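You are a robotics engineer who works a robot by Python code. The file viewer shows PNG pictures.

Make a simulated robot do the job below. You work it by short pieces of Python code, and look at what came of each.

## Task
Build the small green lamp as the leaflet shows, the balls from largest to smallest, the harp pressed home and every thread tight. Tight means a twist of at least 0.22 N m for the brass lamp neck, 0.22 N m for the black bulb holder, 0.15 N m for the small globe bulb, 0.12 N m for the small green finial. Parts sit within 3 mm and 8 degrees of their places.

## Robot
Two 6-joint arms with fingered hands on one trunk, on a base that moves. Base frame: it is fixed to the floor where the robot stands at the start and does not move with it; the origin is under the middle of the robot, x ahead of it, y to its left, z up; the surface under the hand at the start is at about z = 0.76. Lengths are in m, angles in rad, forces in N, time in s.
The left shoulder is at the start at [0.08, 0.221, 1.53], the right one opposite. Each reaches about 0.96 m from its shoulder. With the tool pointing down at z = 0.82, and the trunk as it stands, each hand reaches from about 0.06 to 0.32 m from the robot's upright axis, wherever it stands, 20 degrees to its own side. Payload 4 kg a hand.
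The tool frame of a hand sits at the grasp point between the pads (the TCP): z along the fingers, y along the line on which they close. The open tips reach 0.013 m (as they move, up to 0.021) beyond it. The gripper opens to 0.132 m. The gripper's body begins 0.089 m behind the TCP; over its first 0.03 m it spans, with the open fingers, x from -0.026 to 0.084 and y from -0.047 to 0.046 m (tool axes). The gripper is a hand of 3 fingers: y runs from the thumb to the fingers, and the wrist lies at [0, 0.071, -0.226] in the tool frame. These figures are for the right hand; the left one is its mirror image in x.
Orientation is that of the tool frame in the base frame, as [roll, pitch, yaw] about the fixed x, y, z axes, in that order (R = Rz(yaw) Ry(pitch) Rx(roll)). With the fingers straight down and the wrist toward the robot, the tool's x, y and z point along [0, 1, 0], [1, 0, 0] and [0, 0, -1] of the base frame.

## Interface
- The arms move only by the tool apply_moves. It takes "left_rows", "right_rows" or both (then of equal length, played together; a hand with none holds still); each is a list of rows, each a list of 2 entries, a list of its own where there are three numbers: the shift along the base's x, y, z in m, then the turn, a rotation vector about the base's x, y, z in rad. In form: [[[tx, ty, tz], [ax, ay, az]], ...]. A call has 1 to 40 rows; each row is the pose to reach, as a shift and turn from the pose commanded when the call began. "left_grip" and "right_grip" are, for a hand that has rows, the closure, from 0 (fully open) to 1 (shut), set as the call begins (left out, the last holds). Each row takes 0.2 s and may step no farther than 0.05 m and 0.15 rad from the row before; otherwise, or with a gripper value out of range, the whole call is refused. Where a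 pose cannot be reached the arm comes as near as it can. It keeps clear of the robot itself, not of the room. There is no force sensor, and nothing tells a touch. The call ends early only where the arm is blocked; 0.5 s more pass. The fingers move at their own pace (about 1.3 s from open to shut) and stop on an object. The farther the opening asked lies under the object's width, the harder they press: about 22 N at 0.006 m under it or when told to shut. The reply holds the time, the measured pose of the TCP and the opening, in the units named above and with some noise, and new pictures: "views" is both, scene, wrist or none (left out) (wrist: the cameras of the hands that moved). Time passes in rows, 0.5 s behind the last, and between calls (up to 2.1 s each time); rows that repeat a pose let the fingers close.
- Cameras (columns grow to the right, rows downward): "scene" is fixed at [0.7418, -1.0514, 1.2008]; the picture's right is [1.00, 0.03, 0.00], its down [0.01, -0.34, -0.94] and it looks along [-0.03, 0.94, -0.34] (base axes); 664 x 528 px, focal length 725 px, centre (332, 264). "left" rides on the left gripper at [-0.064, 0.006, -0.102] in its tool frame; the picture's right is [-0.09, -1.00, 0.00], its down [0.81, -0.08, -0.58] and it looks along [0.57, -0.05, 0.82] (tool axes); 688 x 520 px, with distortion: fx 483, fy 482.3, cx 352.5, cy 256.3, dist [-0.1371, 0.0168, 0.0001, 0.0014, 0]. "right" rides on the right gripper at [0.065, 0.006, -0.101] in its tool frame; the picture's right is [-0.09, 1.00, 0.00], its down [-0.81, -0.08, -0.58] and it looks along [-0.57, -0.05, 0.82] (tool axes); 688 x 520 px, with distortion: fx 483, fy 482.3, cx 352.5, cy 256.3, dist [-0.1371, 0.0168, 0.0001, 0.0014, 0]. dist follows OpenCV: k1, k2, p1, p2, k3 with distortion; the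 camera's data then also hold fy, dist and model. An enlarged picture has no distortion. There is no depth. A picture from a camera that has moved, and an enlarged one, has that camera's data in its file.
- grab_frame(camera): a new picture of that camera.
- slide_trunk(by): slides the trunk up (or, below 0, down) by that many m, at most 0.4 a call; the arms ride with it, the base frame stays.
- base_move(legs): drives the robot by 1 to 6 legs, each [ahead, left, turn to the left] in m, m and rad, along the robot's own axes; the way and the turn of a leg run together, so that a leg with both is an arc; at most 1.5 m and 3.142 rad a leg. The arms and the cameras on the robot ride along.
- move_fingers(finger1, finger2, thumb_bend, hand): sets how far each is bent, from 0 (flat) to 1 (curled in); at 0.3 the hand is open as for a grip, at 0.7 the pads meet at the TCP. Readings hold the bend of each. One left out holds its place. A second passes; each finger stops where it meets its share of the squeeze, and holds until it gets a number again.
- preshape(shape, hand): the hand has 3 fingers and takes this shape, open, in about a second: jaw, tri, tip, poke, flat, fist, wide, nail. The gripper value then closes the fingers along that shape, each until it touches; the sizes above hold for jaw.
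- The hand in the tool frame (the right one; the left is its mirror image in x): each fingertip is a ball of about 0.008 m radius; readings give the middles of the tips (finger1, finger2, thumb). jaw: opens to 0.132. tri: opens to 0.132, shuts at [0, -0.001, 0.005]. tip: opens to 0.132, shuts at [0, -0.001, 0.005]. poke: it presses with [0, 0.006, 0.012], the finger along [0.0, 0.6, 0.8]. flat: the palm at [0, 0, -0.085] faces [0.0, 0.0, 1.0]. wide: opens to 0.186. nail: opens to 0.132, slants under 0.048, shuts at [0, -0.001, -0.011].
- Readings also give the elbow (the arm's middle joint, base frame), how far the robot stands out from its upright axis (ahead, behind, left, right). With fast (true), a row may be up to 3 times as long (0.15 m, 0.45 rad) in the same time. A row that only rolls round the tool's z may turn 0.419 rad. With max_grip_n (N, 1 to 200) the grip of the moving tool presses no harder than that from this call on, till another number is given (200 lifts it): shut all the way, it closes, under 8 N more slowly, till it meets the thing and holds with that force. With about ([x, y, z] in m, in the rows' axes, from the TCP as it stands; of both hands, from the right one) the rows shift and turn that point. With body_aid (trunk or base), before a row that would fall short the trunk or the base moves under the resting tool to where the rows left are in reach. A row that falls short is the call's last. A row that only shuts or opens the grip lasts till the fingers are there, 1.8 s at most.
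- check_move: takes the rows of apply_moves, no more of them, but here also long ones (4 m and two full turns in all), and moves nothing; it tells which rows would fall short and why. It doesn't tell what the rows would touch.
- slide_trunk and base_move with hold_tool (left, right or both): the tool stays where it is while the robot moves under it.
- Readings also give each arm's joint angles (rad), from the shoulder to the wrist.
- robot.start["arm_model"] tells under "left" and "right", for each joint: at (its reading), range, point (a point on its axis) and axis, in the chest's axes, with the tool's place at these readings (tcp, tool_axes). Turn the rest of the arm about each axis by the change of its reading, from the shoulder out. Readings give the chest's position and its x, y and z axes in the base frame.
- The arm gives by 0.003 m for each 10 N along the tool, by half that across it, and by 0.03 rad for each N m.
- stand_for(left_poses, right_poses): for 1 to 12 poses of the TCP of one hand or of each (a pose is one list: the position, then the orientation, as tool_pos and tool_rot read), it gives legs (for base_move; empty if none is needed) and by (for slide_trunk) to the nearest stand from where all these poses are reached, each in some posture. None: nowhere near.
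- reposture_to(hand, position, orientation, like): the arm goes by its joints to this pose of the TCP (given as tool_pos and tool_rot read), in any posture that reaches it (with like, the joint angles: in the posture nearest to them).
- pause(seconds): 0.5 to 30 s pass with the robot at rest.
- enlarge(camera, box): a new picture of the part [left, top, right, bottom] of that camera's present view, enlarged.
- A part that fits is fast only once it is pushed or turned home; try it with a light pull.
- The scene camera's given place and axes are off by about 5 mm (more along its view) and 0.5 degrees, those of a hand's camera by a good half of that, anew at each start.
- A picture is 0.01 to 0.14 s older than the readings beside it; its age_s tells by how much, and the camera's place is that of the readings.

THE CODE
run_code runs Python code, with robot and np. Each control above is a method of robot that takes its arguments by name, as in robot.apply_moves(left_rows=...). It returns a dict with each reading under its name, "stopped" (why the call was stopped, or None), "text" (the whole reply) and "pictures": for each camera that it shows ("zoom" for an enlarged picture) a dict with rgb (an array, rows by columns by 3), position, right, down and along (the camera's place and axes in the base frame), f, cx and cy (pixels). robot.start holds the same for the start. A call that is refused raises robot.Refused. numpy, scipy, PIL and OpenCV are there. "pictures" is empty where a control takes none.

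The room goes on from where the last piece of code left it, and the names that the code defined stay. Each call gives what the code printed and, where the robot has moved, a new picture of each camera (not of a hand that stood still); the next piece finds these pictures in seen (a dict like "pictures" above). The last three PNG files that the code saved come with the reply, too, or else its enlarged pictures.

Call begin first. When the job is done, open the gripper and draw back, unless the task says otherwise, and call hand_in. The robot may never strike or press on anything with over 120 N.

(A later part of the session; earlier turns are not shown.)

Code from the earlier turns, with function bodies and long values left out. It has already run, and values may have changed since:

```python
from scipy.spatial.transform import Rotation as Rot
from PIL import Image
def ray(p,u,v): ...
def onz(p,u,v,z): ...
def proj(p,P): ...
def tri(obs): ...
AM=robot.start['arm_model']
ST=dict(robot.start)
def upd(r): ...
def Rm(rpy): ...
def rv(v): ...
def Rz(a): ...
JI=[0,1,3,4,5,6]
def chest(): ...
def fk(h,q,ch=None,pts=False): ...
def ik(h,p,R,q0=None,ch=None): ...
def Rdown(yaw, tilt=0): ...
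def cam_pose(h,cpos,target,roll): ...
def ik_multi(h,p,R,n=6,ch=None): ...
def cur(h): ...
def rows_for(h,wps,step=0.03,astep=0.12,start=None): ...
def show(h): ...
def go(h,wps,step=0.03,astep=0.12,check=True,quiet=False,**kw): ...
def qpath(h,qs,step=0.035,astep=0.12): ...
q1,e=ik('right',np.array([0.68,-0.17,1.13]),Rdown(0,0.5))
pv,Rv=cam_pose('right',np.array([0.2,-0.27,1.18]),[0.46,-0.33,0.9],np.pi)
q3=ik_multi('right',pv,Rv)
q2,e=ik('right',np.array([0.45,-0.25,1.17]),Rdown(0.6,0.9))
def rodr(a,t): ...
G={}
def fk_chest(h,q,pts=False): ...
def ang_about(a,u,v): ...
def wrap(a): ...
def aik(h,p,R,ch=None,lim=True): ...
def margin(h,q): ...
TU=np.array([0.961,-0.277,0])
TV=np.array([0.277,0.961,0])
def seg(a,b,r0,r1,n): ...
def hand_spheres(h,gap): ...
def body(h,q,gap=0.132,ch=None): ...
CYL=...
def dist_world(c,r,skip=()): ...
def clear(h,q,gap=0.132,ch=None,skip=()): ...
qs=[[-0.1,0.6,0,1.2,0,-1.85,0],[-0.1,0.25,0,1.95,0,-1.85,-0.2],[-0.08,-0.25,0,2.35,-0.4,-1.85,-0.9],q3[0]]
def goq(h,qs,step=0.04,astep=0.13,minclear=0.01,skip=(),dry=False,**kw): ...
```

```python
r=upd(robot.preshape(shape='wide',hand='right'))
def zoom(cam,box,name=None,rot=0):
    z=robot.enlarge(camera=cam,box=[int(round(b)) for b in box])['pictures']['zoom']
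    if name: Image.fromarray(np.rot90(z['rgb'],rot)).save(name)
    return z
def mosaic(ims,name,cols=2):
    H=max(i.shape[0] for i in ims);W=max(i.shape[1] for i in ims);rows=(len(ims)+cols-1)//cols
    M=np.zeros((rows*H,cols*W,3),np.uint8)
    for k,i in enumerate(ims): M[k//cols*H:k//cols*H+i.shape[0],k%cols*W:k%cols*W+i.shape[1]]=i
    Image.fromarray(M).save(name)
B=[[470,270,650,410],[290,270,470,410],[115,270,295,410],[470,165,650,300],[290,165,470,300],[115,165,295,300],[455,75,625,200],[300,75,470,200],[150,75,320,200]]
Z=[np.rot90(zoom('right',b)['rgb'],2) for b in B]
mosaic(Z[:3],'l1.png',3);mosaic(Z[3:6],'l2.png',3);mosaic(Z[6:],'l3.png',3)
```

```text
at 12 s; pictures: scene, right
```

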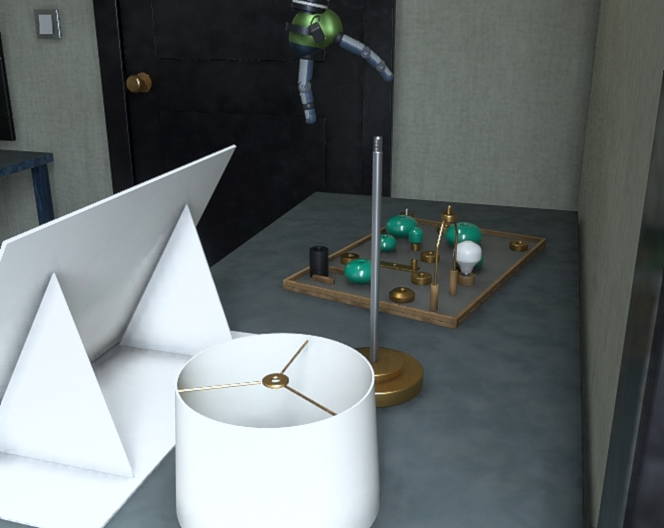

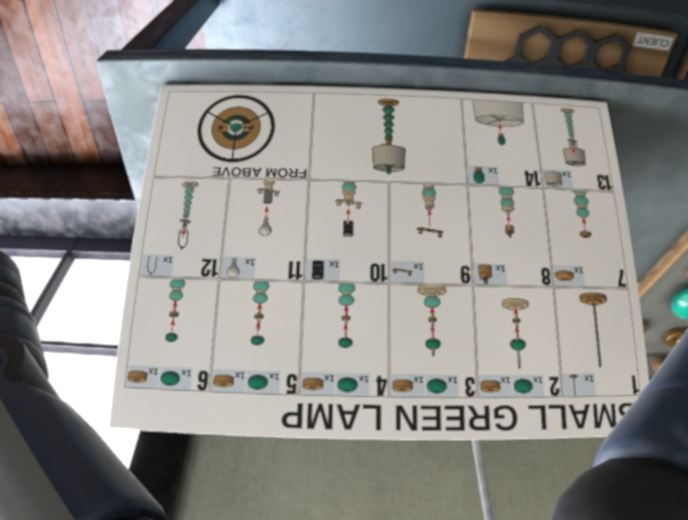

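View /workdir/runs/start0/l1.png

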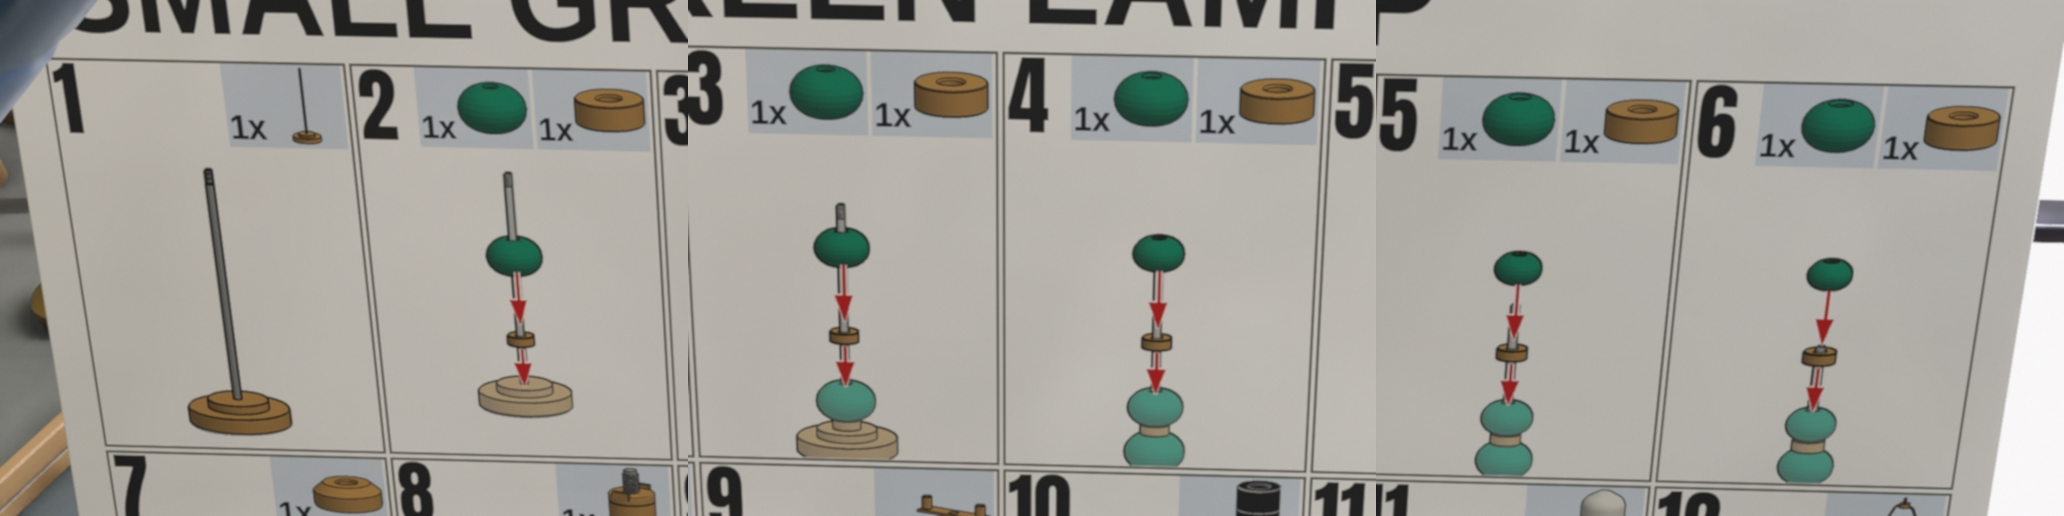

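View /workdir/runs/start0/l2.png

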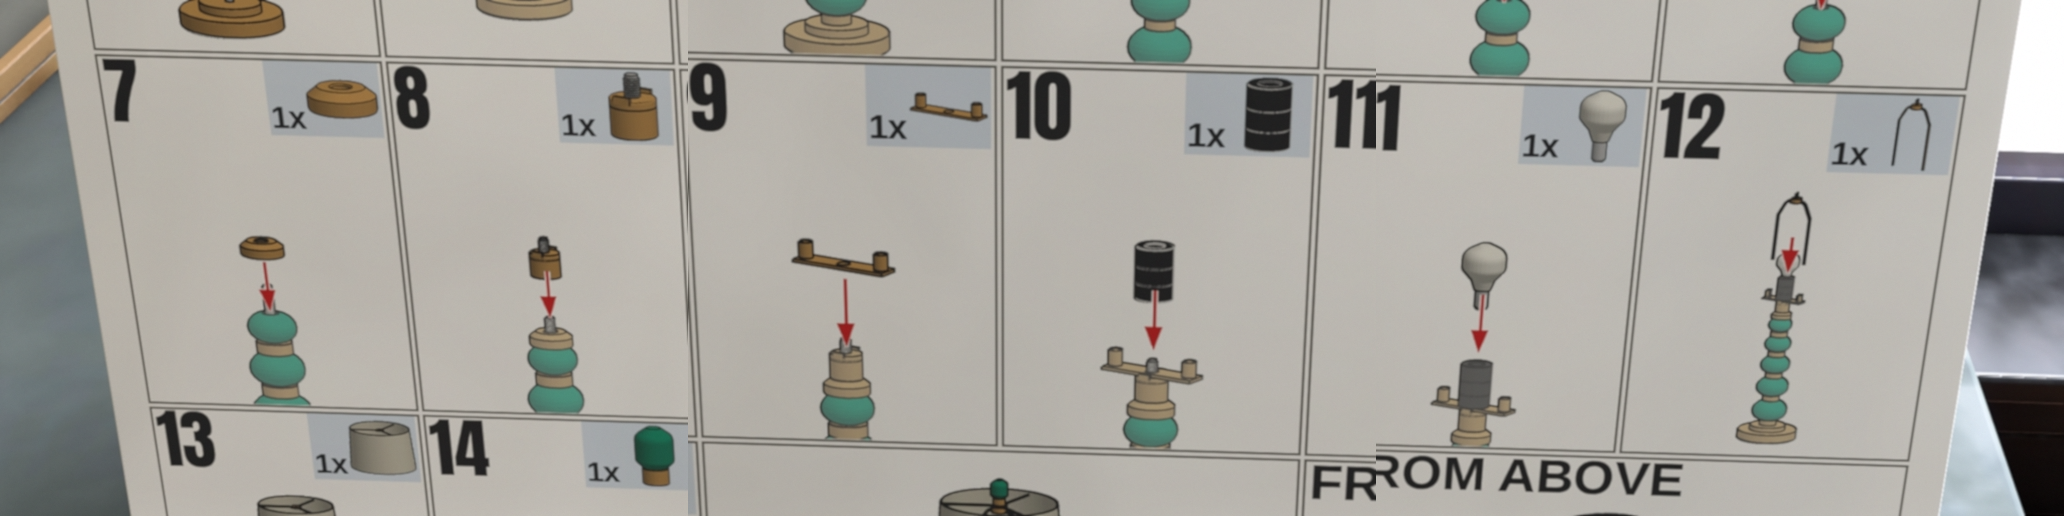

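View /workdir/runs/start0/l3.png

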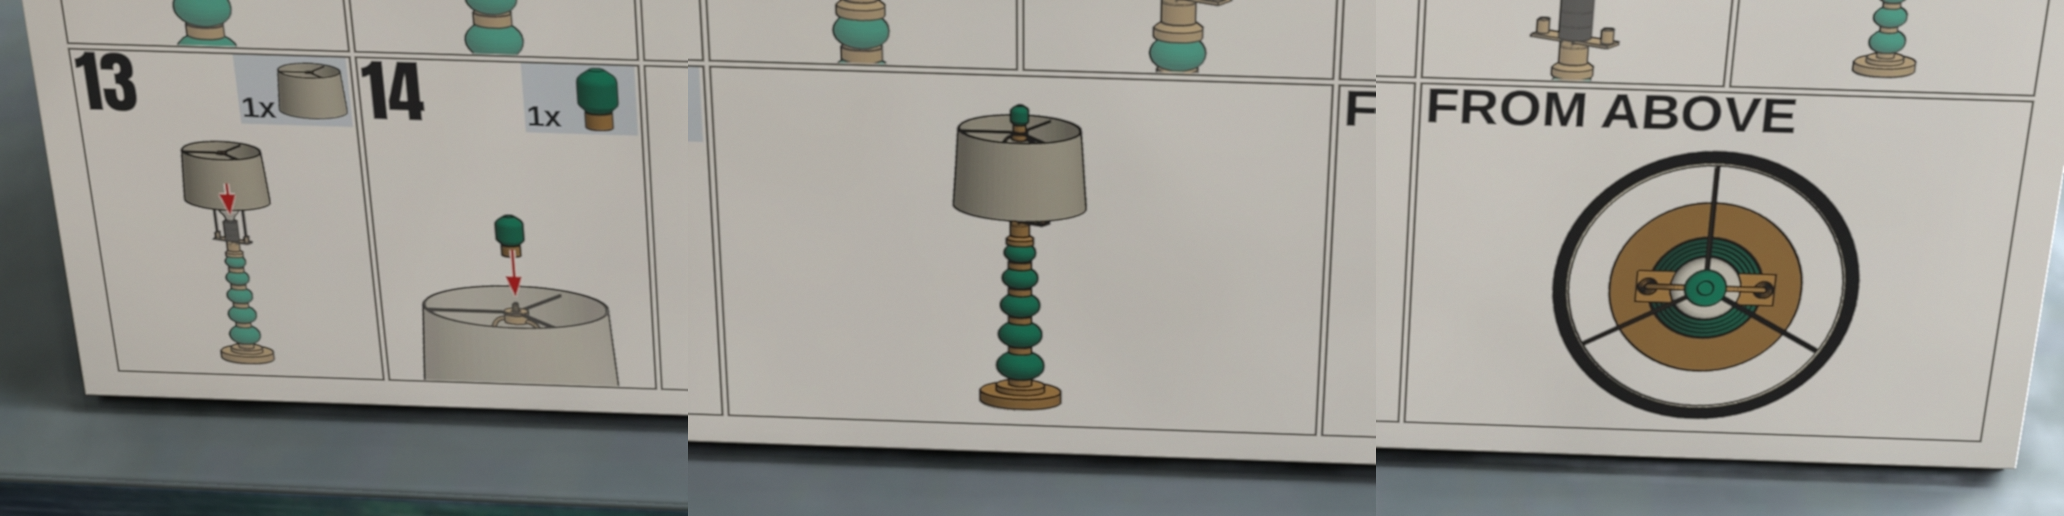

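```python
B=[[470,250,520,288],[485,200,535,240],[385,252,435,290],[405,200,455,240],[295,250,345,288],[320,195,375,240],[135,245,185,283],[155,200,215,255],[200,95,275,160]]
Z=[np.rot90(zoom('right',b)['rgb'],2) for b in B]
mosaic(Z,'l1.png',3)
```

```text
at 12 s; pictures: none, as the robot has not moved
```

View /workdir/runs/start0/l1.png

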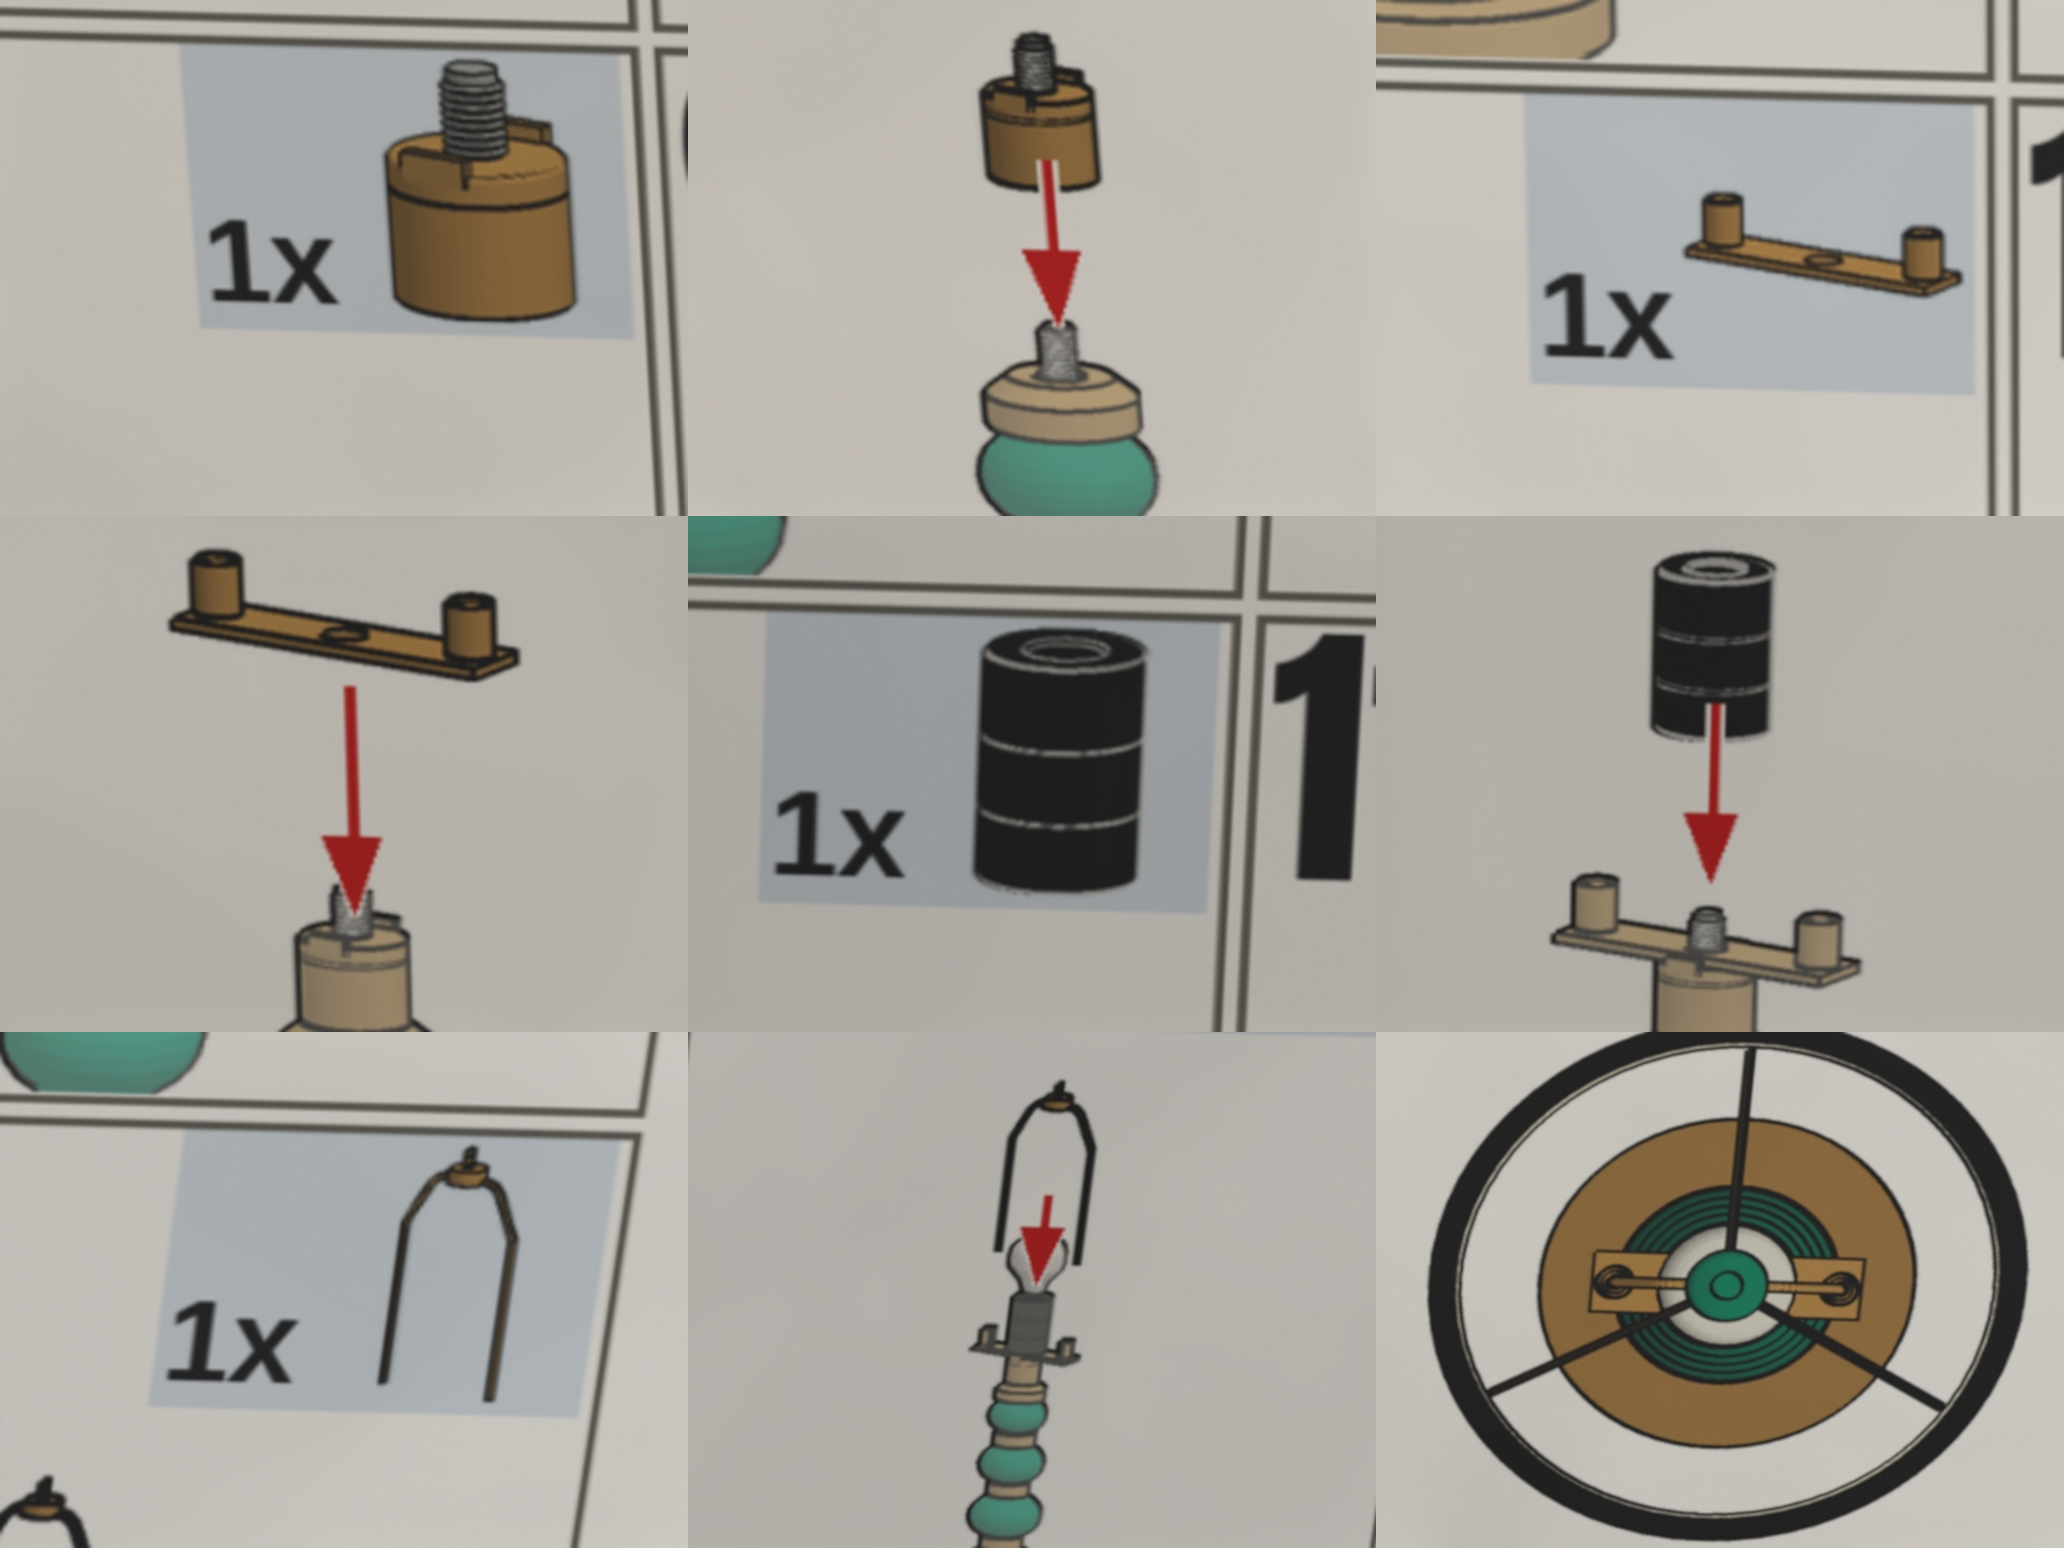

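```python
import time; print(ST['stands out'])
r=upd(robot.preshape(shape='jaw',hand='right'))
def nearest(h,sols,q=None):
    q=np.array(ST[h+'_joint angles'] if q is None else q);return min(sols,key=lambda s:np.abs(s-q).max())
for cp in([0.3,-0.3,1.2],[0.33,-0.35,1.2]):
  for roll in np.radians(np.arange(-180,180,30)):
    p,R=cam_pose('right',np.array(cp),[0.25,-0.05,0.2],roll)
    s=aik('right',p,R)
    if s: q=nearest('right',s);print(cp,round(np.degrees(roll)),p,q,clear('right',q))
```

```text
[0.807, 0.29, 0.292, 0.405]
[0.3, -0.3, 1.2] -180 [ 0.2949 -0.2754  1.0824] [-0.0345 -0.6873  0.      2.4567 -0.1286 -1.0407  2.7773] (0.152, 'board')
[0.3, -0.3, 1.2] -150 [ 0.2925 -0.2752  1.0826] [-0.1814 -0.4658  0.      2.361  -0.4912 -1.4828 -2.9611] (0.142, 'board')
[0.3, -0.3, 1.2] -120 [ 0.2906 -0.2738  1.083 ] [-0.1211 -0.262   0.      2.203  -0.6267 -1.8539 -2.6992] (0.148, 'board')
[0.3, -0.3, 1.2] 120 [ 0.2986 -0.2724  1.083 ] [ 0.9423 -0.6327  0.      2.3473  0.9999 -1.8393  0.9633] (0.187, 'board')
[0.3, -0.3, 1.2] 150 [ 0.2972 -0.2744  1.0825] [ 0.5192 -0.7755  0.      2.4514 -2.4278  1.1598 -1.5621] (0.178, 'board')
[0.33, -0.35, 1.2] -180 [ 0.3219 -0.3199  1.0838] [ 0.3359 -0.5669  0.      2.4176  0.2314 -1.1631  2.3241] (0.123, 'board')
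[0.33, -0.35, 1.2] -150 [ 0.3194 -0.3199  1.0841] [ 0.0917 -0.3949  0.      2.3335  2.8499  1.4168 -0.1178] (0.109, 'board')
[0.33, -0.35, 1.2] -120 [ 0.3174 -0.3187  1.0846] [ 0.0652 -0.1949  0.      2.1607 -0.5342 -1.7663 -2.9016] (0.114, 'board')
[0.33, -0.35, 1.2] 120 [ 0.3253 -0.3168  1.0845] [ 0.9814 -0.4212  0.      2.2287  1.0638 -1.9946  1.0387] (0.152, 'board')
[0.33, -0.35, 1.2] 150 [ 0.324  -0.3188  1.084 ] [ 0.7525 -0.5732  0.      2.3763  0.8211 -1.4782  1.4857] (0.15, 'board')
at 13 s; pictures: scene, right
```

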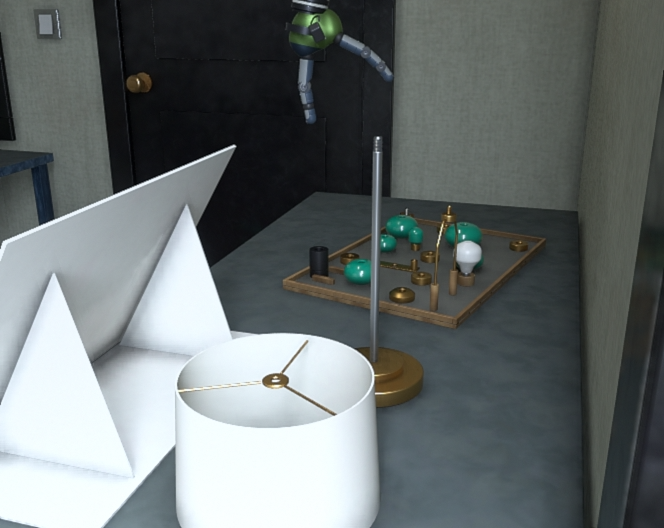

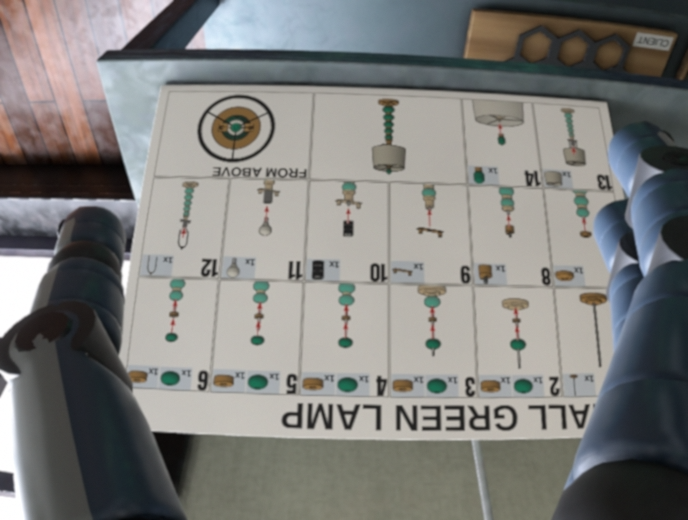

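```python
r=goq('right',[[-0.1211,-0.262,0,2.203,-0.6267,-1.8539,-2.6992]])
TC=np.array([0.87,0.17,0.77])
for cp in([0.68,0.12,1.16],[0.62,0.2,1.15]):
  for roll in np.radians(np.arange(-180,180,30)):
    p,R=cam_pose('left',np.array(cp),TC,roll)
    s=aik('left',p,R)
    if s: q=nearest('left',s);print(cp,round(np.degrees(roll)),p,q,clear('left',q))
```

```text
rows 10 clear (0.148, 'board') margin 0.148
right pos [ 0.2966 -0.2709  1.083 ] rot [ 2.851 -0.447 -2.194] gap 0.1318 q [-0.127 -0.26   0.     2.21  -0.625 -1.862 -2.697] t 15.2
[0.68, 0.12, 1.16] -90 [0.731  0.1395 1.0525] [-0.4183  0.7145  0.      0.5708 -1.3745 -1.0446 -2.0316] (0.134, 'board')
[0.68, 0.12, 1.16] -60 [0.7337 0.1393 1.0538] [-0.3953  0.4375  0.      0.9798  1.7928  0.6639  0.6359] (0.137, 'board')
[0.68, 0.12, 1.16] -30 [0.7361 0.1377 1.0548] [-0.2993  0.2693  0.      1.2077  2.4762  0.2654 -0.394 ] (0.175, 'board')
[0.68, 0.12, 1.16] 0 [0.7375 0.135  1.0551] [-0.1514  0.2148  0.      1.3085  0.7233 -0.5245  1.027 ] (0.169, 'harp')
[0.68, 0.12, 1.16] 30 [0.7375 0.132  1.0547] [-0.0193  0.2838  0.      1.2805  0.8314 -1.0369  0.5487] (0.178, 'harp')
[0.68, 0.12, 1.16] 60 [0.7361 0.1295 1.0537] [ 0.0431  0.4483  0.      1.1251  0.7109 -1.4571  0.1998] (0.2, 'harp')
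[0.68, 0.12, 1.16] 90 [0.7338 0.1281 1.0524] [ 0.0332  0.6741  0.      0.8361  0.4613 -1.7002 -0.1801] (0.212, 'harp')
[0.62, 0.2, 1.15] -180 [0.6812 0.1928 1.0464] [-0.1663  0.6578  0.      0.9222 -0.6968 -1.5689 -1.6295] (0.237, 'harp')
[0.62, 0.2, 1.15] -150 [0.6823 0.1956 1.0469] [-0.2579  0.5259  0.      1.0646 -0.9496 -1.3366 -1.8949] (0.237, 'board')
[0.62, 0.2, 1.15] -120 [0.6843 0.1974 1.0481] [-0.3074  0.3601  0.      1.2138 -1.1391 -1.0133 -2.1345] (0.199, 'board')
[0.62, 0.2, 1.15] -90 [0.6868 0.1979 1.0497] [-0.2888  0.1949  0.      1.3356 -1.2715 -0.5954 -2.367 ] (0.206, 'board')
[0.62, 0.2, 1.15] -60 [0.6892 0.1967 1.0513] [-0.1811  0.0745  0.      1.4065  2.1324  0.0926  0.1659] (0.233, 'board')
[0.62, 0.2, 1.15] -30 [0.6906 0.1944 1.0524] [-0.006   0.0446  0.      1.4131  1.3784 -0.489   0.55  ] (0.231, 'harp')
[0.62, 0.2, 1.15] 0 [0.6909 0.1914 1.0528] [ 0.1526  0.1199  0.      1.3542  1.2269 -1.021   0.281 ] (0.235, 'harp')
[0.62, 0.2, 1.15] 30 [0.6898 0.1886 1.0524] [ 0.2292  0.2683  0.      1.2409  1.0009 -1.4373  0.0031] (0.252, 'board')
[0.62, 0.2, 1.15] 60 [0.6878 0.1867 1.0512] [ 0.2231  0.4418  0.      1.0948  0.7045 -1.7062 -0.3229] (0.24, 'table')
[0.62, 0.2, 1.15] 90 [0.6852 0.1863 1.0495] [ 0.1589  0.5987  0.      0.9477  0.346  -1.8222 -0.6832] (0.234, 'table')
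[0.62, 0.2, 1.15] 120 [0.6829 0.1874 1.0479] [ 0.06    0.703   0.      0.8449 -0.0302 -1.8113 -1.0305] (0.237, 'harp')
[0.62, 0.2, 1.15] 150 [0.6815 0.1898 1.0468] [-0.0542  0.7245  0.      0.8344 -0.3847 -1.7214 -1.3419] (0.23, 'harp')
at 15 s; pictures: scene, right
```

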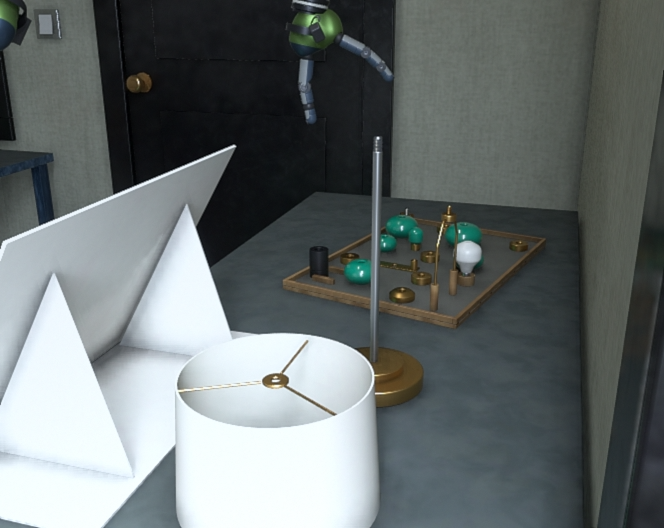

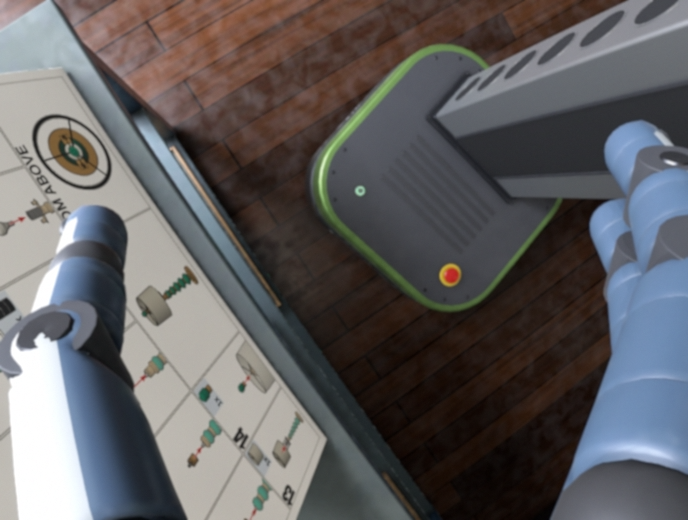

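```python
pb=seen['right']
for uv in[(310,185),(345,245),(420,305),(460,308),(440,45),(330,130),(558,205)]: print(uv,onz(pb,*uv,0.2),onz(pb,*uv,0.12))
print('table edge',[onz(pb,*uv,0.76)@np.array([TU,TV]).T for uv in[(50,0),(280,307),(420,518)]])
r=goq('left',[[0.06,0.703,0,0.8449,-0.0302,-1.8113,-1.0305]])
V1=robot.grab_frame(camera='left')['pictures']['left']
```

```text
(310, 185) [ 0.2035 -0.2106  0.2   ] [ 0.1953 -0.2036  0.12  ]
(345, 245) [ 0.2482 -0.071   0.2   ] [ 0.2435 -0.0529  0.12  ]
(420, 305) [0.2368 0.15   0.2   ] [0.2312 0.1858 0.12  ]
(460, 308) [0.1803 0.2315 0.2   ] [0.1701 0.2737 0.12  ]
(440, 45) [-0.2147 -0.2048  0.2   ] [-0.2564 -0.1974  0.12  ]
(330, 130) [ 0.0908 -0.2553  0.2   ] [ 0.0735 -0.252   0.12  ]
(558, 205) [-0.164   0.2586  0.2   ] [-0.2016  0.303   0.12  ]
table edge [array([ 0.4287, -0.4324]), array([ 0.4068, -0.0967]), array([0.4147, 0.1903])]
rows 8 clear (0.231, 'harp') margin 0.185
left pos [0.6849 0.1841 1.046 ] rot [2.613 0.206 0.621] gap 0.1319 q [ 0.056  0.693  0.     0.867 -0.035 -1.82  -1.026] t 18.1
at 18 s; pictures: scene, left
```

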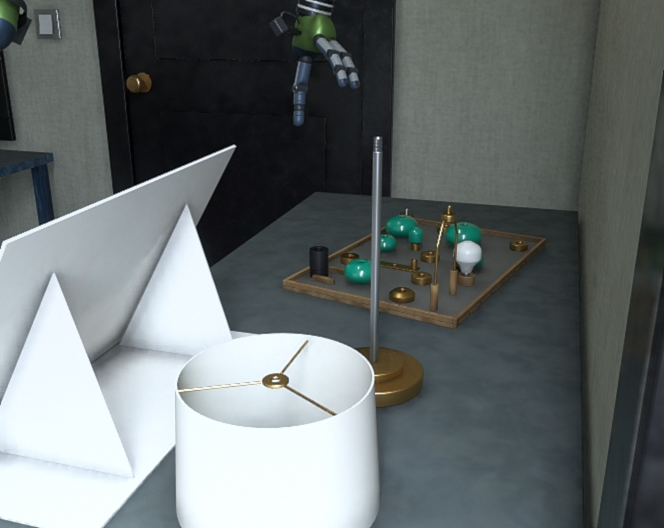

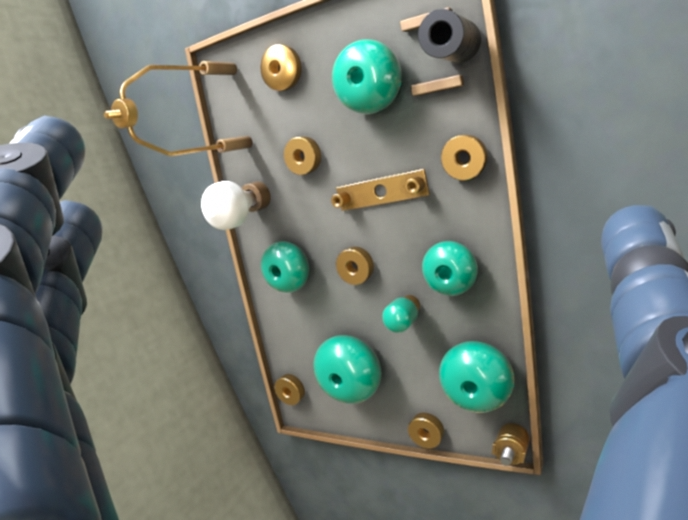

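```python
B=[[380,0,500,100],[240,30,410,130],[95,50,255,170],[190,160,290,240],[320,150,440,230],[460,400,550,480]]
Z1=[zoom('left',b) for b in B]
mosaic([z['rgb'] for z in Z1],'m1.png',3)
```

```text
at 18 s; pictures: none, as the robot has not moved
```

View /workdir/runs/start0/m1.png

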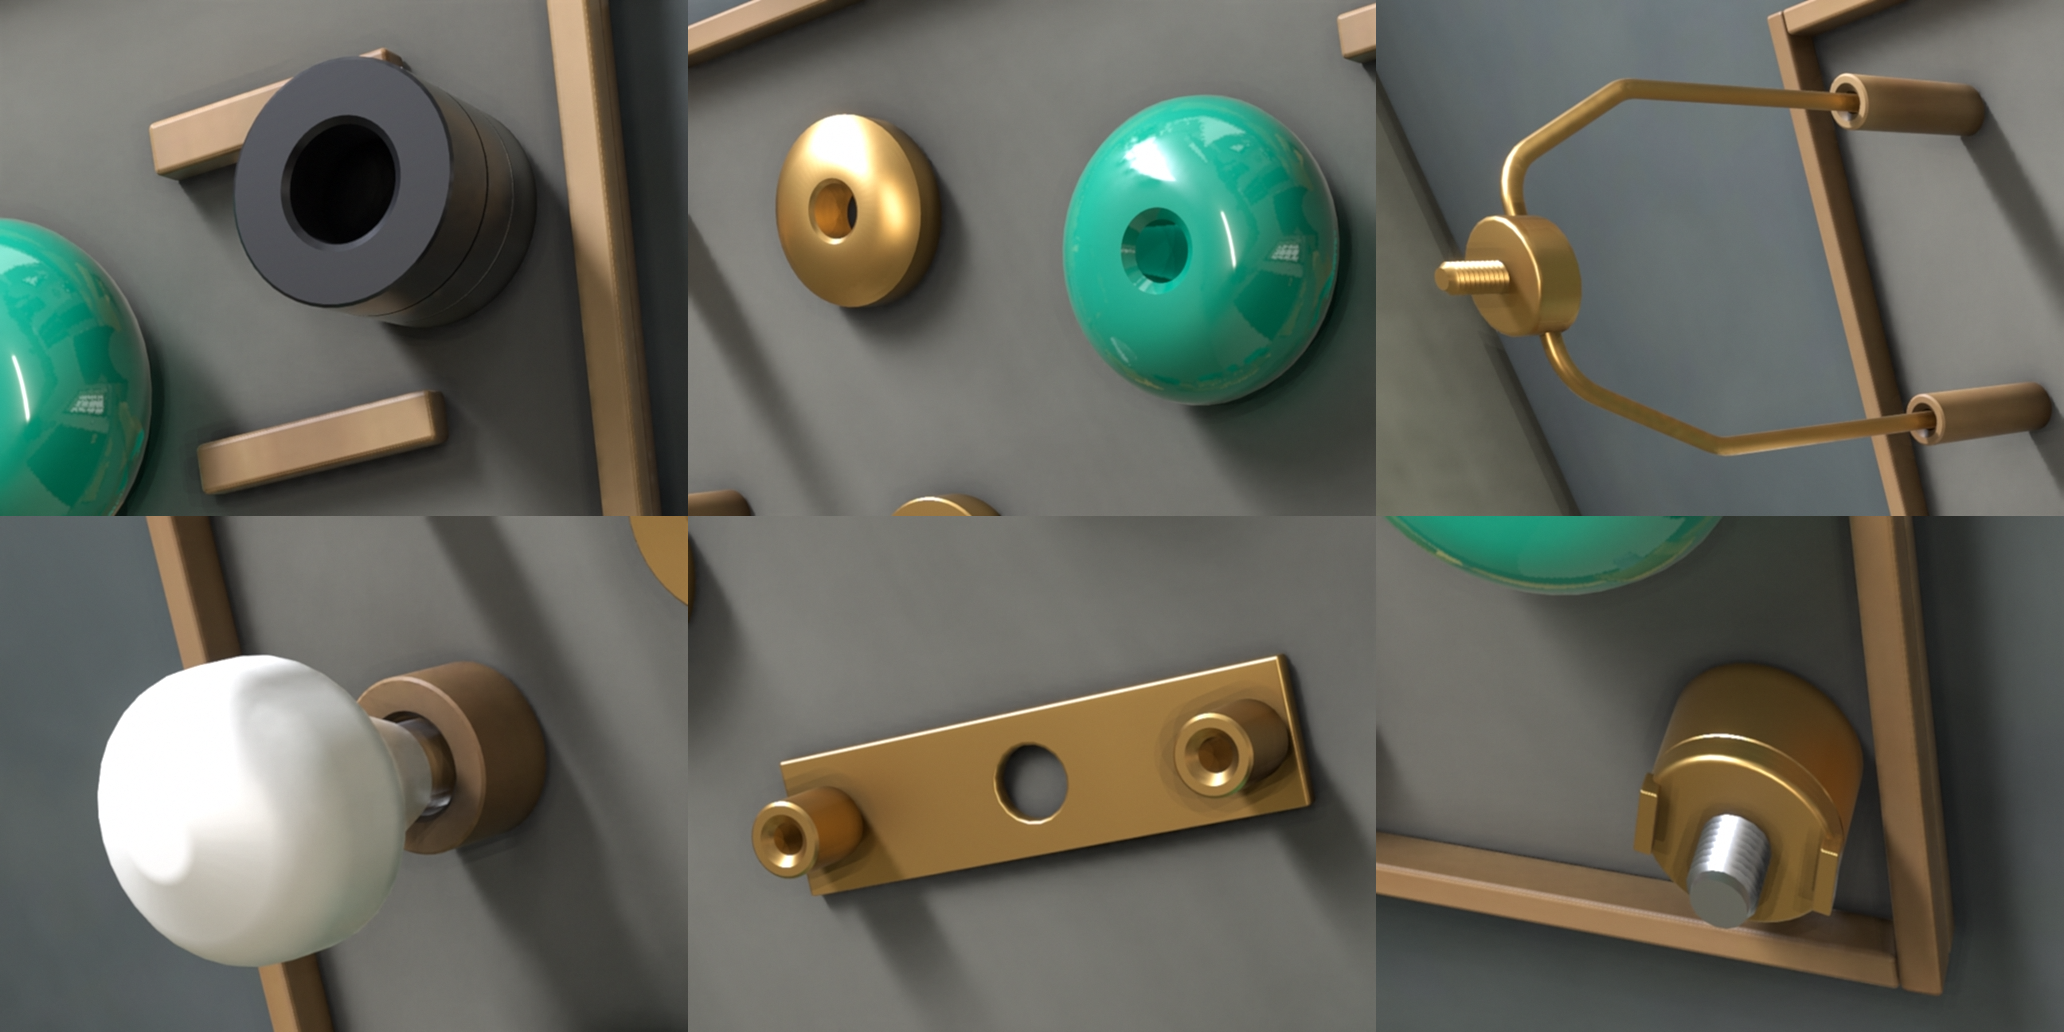

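```python
P0={'sp_a':(463,158,0.776),'sp_b':(301,156,0.776),'sp_c':(352,266,0.776),'sp_d':(424,431,0.776),'sp_e':(287,390,0.776),'cap':(275,67,0.778),
'b_a':(366,76,0.783),'b_b':(449,268,0.78),'b_c':(285,266,0.781),'b_d':(347,369,0.785),'b_e':(476,376,0.785),'fin':(397,316,0.795),'neck':(510,446,0.787),'holder':(440,33,0.805),'bulb':(224,205,0.815),'saddle':(380,190,0.768),'harp':(121,113,0.89)}
PP={k:onz(V1,*v) for k,v in P0.items()}
for k,v in PP.items(): print(k,v,v@np.array([TU,TV]).T)
def stance(u,v,dl,z):
    xy=u*TU+v*TV;hd=np.arctan2(TU[1],TU[0])+dl
    return np.array([xy[0],xy[1],z]),Rz(hd)
def yawset(h,p,ch,fn=lambda y:Rdown(y),mm=0.08,cl=None):
    ok=[]
    for y in range(0,360,10):
        s=[q for q in aik(h,p,fn(np.radians(y)),ch) if margin(h,q)>mm and q[3]>0.3 and (cl is None or clear(h,q,0.05,ch,cl)[0]>0.012)]
        ok.append('#' if any(q[5]<0 for q in s) else ('+' if s else '.'))
    return ''.join(ok)
def Rside(h,yaw,th):
    # lean the hand toward its camera side by th
    s=1 if h=='right' else -1
    return Rdown(yaw)@rv([0,-s*th,0])
print(Rside('left',0,0.4))
print(' '*14+''.join('%-9d'%y for y in range(0,360,90)))
for (u,v,dl) in[(0.07,0.15,-0.2),(0.07,0.05,-0.1),(0.05,0.2,-0.45)]:
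    print('stance',u,v,dl)
    for z in(1.5,1.585):
        ch=stance(u,v,dl,z)
        for zz in(1.05,1.12,1.21):
            print(' top',z,zz,yawset('left',[0.767,-0.253,zz],ch),'R',yawset('right',[0.767,-0.253,zz],ch))
    for z in(1.3,1.42):
        ch=stance(u,v,dl,z)
        for zz in(0.79,0.92,1.07):
            print(' sid',z,zz,yawset('left',[0.767,-0.253,zz],ch,lambda y:Rside('left',y,0.47),cl=('rod','base','table')))
        for k in('sp_a','sp_e','sp_d'):
            print(' '+k,z,'   ',yawset('left',PP[k],ch,lambda y:Rside('left',y,0.47),cl=('table',)))
```

```text
sp_a [0.73  0.163 0.776] [0.6564 0.3588]
sp_b [0.8478 0.0678 0.776 ] [0.7959 0.3   ]
sp_c [0.8736 0.1768 0.776 ] [0.7906 0.4119]
sp_d [0.9197 0.3486 0.776 ] [0.7873 0.5897]
sp_e [1.0449 0.2433 0.776 ] [0.9368 0.5232]
cap [ 0.8131 -0.0081  0.778 ] [0.7836 0.2174]
b_a [0.7495 0.0626 0.783 ] [0.703  0.2678]
b_b [0.7937 0.2275 0.78  ] [0.6997 0.4385]
b_c [0.9356 0.1362 0.781 ] [0.8614 0.3901]
b_d [0.945  0.2554 0.785 ] [0.8373 0.5072]
b_e [0.8306 0.318  0.785 ] [0.7102 0.5357]
fin [0.8535 0.2362 0.795 ] [0.7548 0.4634]
neck [0.8432 0.3886 0.787 ] [0.7026 0.607 ]
holder [0.68   0.0873 0.805 ] [0.6293 0.2723]
bulb [0.9247 0.0592 0.815 ] [0.8723 0.313 ]
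saddle [0.808  0.1386 0.768 ] [0.7381 0.357 ]
harp [ 0.893 -0.032  0.89 ] [0.867  0.2166]
[[ 0.      1.      0.    ]
 [ 0.9211  0.      0.3894]
 [ 0.3894  0.     -0.9211]]
              0        90       180      270      
stance 0.07 0.15 -0.2
 top 1.5 1.05 .........####..####................. R ...........#####..######............
 top 1.5 1.12 .......######..#####................ R .........#######..#######...........
 top 1.5 1.21 ......#######..#######.............. R ........########...########.........
 top 1.585 1.05 .................................... R ..............###.##................
 top 1.585 1.12 .........####..###.................. R ...........#####..#####.............
 top 1.585 1.21 .......######..#####................ R .........#######..########..........
 sid 1.3 0.79 ...............+##..................
 sid 1.3 0.92 ............#++#####...###..........
 sid 1.3 1.07 ...........#++###########...........
 sp_a 1.3     .........#######++.##########.......
 sp_e 1.3     ....................................
 sp_d 1.3     ................###++############...
 sid 1.42 0.79 ....................................
 sid 1.42 0.92 ..............+.########............
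 sid 1.42 1.07 ............#++############.........
 sp_a 1.42     .........#########+############.....
 sp_e 1.42     ....................................
 sp_d 1.42     ....................+########.......
stance 0.07 0.05 -0.1
 top 1.5 1.05 .......######..######............... R ...........######..######...........
 top 1.5 1.12 ......#######...#######............. R .........########..########.........
 top 1.5 1.21 .....########...########............ R ........#########..#########........
 top 1.585 1.05 ...........###.###.................. R ..............###..###..............
 top 1.585 1.12 ........#####..######............... R ...........######..######...........
 top 1.585 1.21 ......#######...#######............. R .........########..########.........
 sid 1.3 0.79 ..............#+#...................
 sid 1.3 0.92 ............##+.###......###........
 sid 1.3 1.07 ...........##++##########...........
 sp_a 1.3     ..........#######++.##########......
 sp_e 1.3     ....................................
 sp_d 1.3     ...................#+.#########.....
 sid 1.42 0.79 ....................................
 sid 1.42 0.92 ..............#+##########..........
 sid 1.42 1.07 ...........##++############.........
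 sp_a 1.42     ............#######+###############.
 sp_e 1.42     ....................................
 sp_d 1.42     ....................................
stance 0.05 0.2 -0.45
 top 1.5 1.05 .......######.######................ R ....................................
 top 1.5 1.12 ......######...######............... R ....................................
 top 1.5 1.21 .....#######...#######.............. R ....................................
 top 1.585 1.05 ...........##.##.................... R ....................................
 top 1.585 1.12 ........#####.#####................. R ....................................
 top 1.585 1.21 ......######...######............... R ....................................
 sid 1.3 0.79 ..............+###..................
 sid 1.3 0.92 ...........##++#####....###.........
 sid 1.3 1.07 ..........##++##########............
 sp_a 1.3     ..........######++.#########........
 sp_e 1.3     ....................#######.........
 sp_d 1.3     ...............####+.#############..
 sid 1.42 0.79 ....................................
 sid 1.42 0.92 .............#+##########...........
 sid 1.42 1.07 ...........#+++############.........
 sp_a 1.42     ...#.############++############.....
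 sp_e 1.42     ....................................
 sp_d 1.42     ..................##+##########.....
at 18 s; pictures: none, as the robot has not moved
```

```python
HD=np.arctan2(TU[1],TU[0])
def drive(u,v,dl=0.0,**kw):
    x,y,hd=ST['robot x, y, heading'];tgt=u*TU+v*TV;legs=[]
    dh=wrap(HD+dl-hd)
    if abs(dh)>0.01: legs.append([0,0,float(dh)]);hd=hd+dh
    d=Rz(-hd)@np.array([tgt[0]-x,tgt[1]-y,0]);legs.append([float(d[0]),float(d[1]),0])
    r=upd(robot.base_move(legs=legs,**kw))
    x,y,hd=ST['robot x, y, heading'];print('stopped',r['stopped'],'u,v',np.array([x,y,0])@TU,np.array([x,y,0])@TV,'dl',hd-HD)
    return r
r=drive(0.07,0.1);print(r['text'])
```

```text
stopped None u,v 0.06464829999999999 0.0949281 dl -0.0053655011228538885
t: 21.1
left_tool_pos: [0.7997, 0.0617, 1.0468]
left_tool_rot: [2.611, 0.205, 0.34]
left_finger_gap: 0.1319
left_shape: jaw
left_bend: [0.3, 0.3, 0.3]
left_fingertips: [[-0.012, 0.0739, 0.0048], [0.0116, 0.0739, 0.0055], [0.0001, -0.0756, 0.0037]]
left_joint angles: [0.058, 0.691, 0.0, 0.869, -0.033, -1.822, -1.028]
left_elbow: [0.4933, 0.2052, 1.3129]
right_tool_pos: [0.2994, -0.2668, 1.0836]
right_tool_rot: [2.85, -0.448, -2.473]
right_finger_gap: 0.1318
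right_shape: jaw
right_bend: [0.3, 0.3, 0.26]
right_fingertips: [[0.0119, 0.0737, 0.0052], [-0.0126, 0.0732, 0.0053], [-0.0004, -0.076, 0.0038]]
right_joint angles: [-0.131, -0.26, 0.0, 2.21, -0.628, -1.864, -2.695]
right_elbow: [0.051, -0.1503, 1.2059]
trunk travel left (down, up): [-0.831, 0.009]
robot x, y, heading: [0.0884, 0.0733, -0.286]
stands out: [0.749, 0.29, 0.298, 0.338]
chest position: [0.0937, 0.074, 1.578]
chest axes: [[0.9604, -0.2785, -0.001], [0.2785, 0.9604, 0.0012], [0.0007, -0.0015, 1.0]]
at 21 s; pictures: scene, right, left
```

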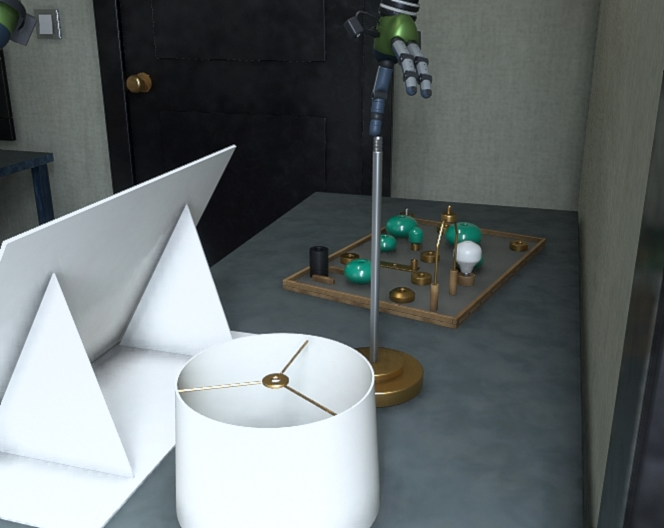

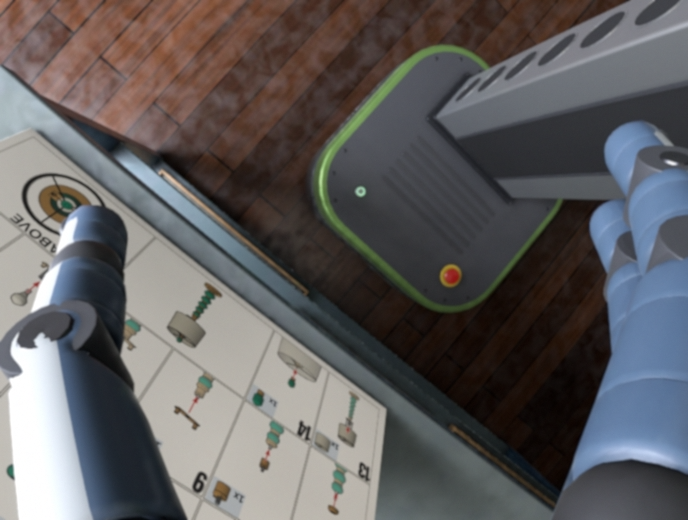

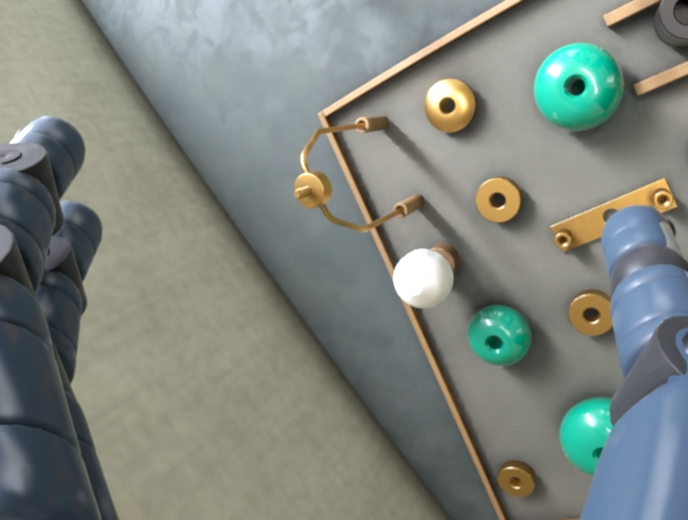

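```python
pb=seen['right']
print('table edge',[onz(pb,*uv,0.76)@np.array([TU,TV]).T for uv in[(3,68),(160,166),(308,305),(540,512)]])
r=drive(0.108,0.12)
L=[]
for i in range(12):
    r=robot.pause(seconds=0.5);L.append(r['left_tool_pos']+r['left_tool_rot']+r['chest position']+r['left_joint angles'])
L=np.array(L);print(L.mean(0),'\n',L.std(0)*1000);upd(r)
r=robot.grab_frame(camera='left');print(list(r.keys()),r['pictures']['left']['position'])
r=robot.enlarge(camera='left',box=[300,200,400,280]);print(list(r.keys()),{k:v for k,v in r['pictures']['zoom'].items() if k!='rgb'})
```

```text
table edge [array([ 0.4273, -0.4286]), array([ 0.4019, -0.2714]), array([ 0.4116, -0.0897]), array([0.4308, 0.2958])]
stopped None u,v 0.10660149999999997 0.1252355 dl -0.00036550112285393954
[ 0.8496  0.0756  1.0456  2.6111  0.2072  0.3428  0.144   0.0873  1.5785  0.058   0.693   0.      0.8671 -0.033  -1.8218 -1.026 ] 
 [0.3869 0.1534 0.0624 0.2764 0.5528 0.5528 0.3475 0.2203 0.1382 0.     0.     0.     0.6401 0.     0.5528 0.    ]
['stopped', 'text', 'taken', 'pictures'] [0.7927 0.1049 1.1472]
['stopped', 'text', '6.42 times; it has an f, cx and cy of its own', 'pictures'] {'position': array([0.7927, 0.1049, 1.1472]), 'right': array([-0.4704,  0.7443, -0.4741]), 'down': array([0.721 , 0.6339, 0.2798]), 'along': array([ 0.5087, -0.2102, -0.8349]), 'f': 3100.9, 'cx': 360.3, 'cy': 363.1, 'age_s': 0.016}
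at 29 s; pictures: scene, right, left, 062_zoom.png
```

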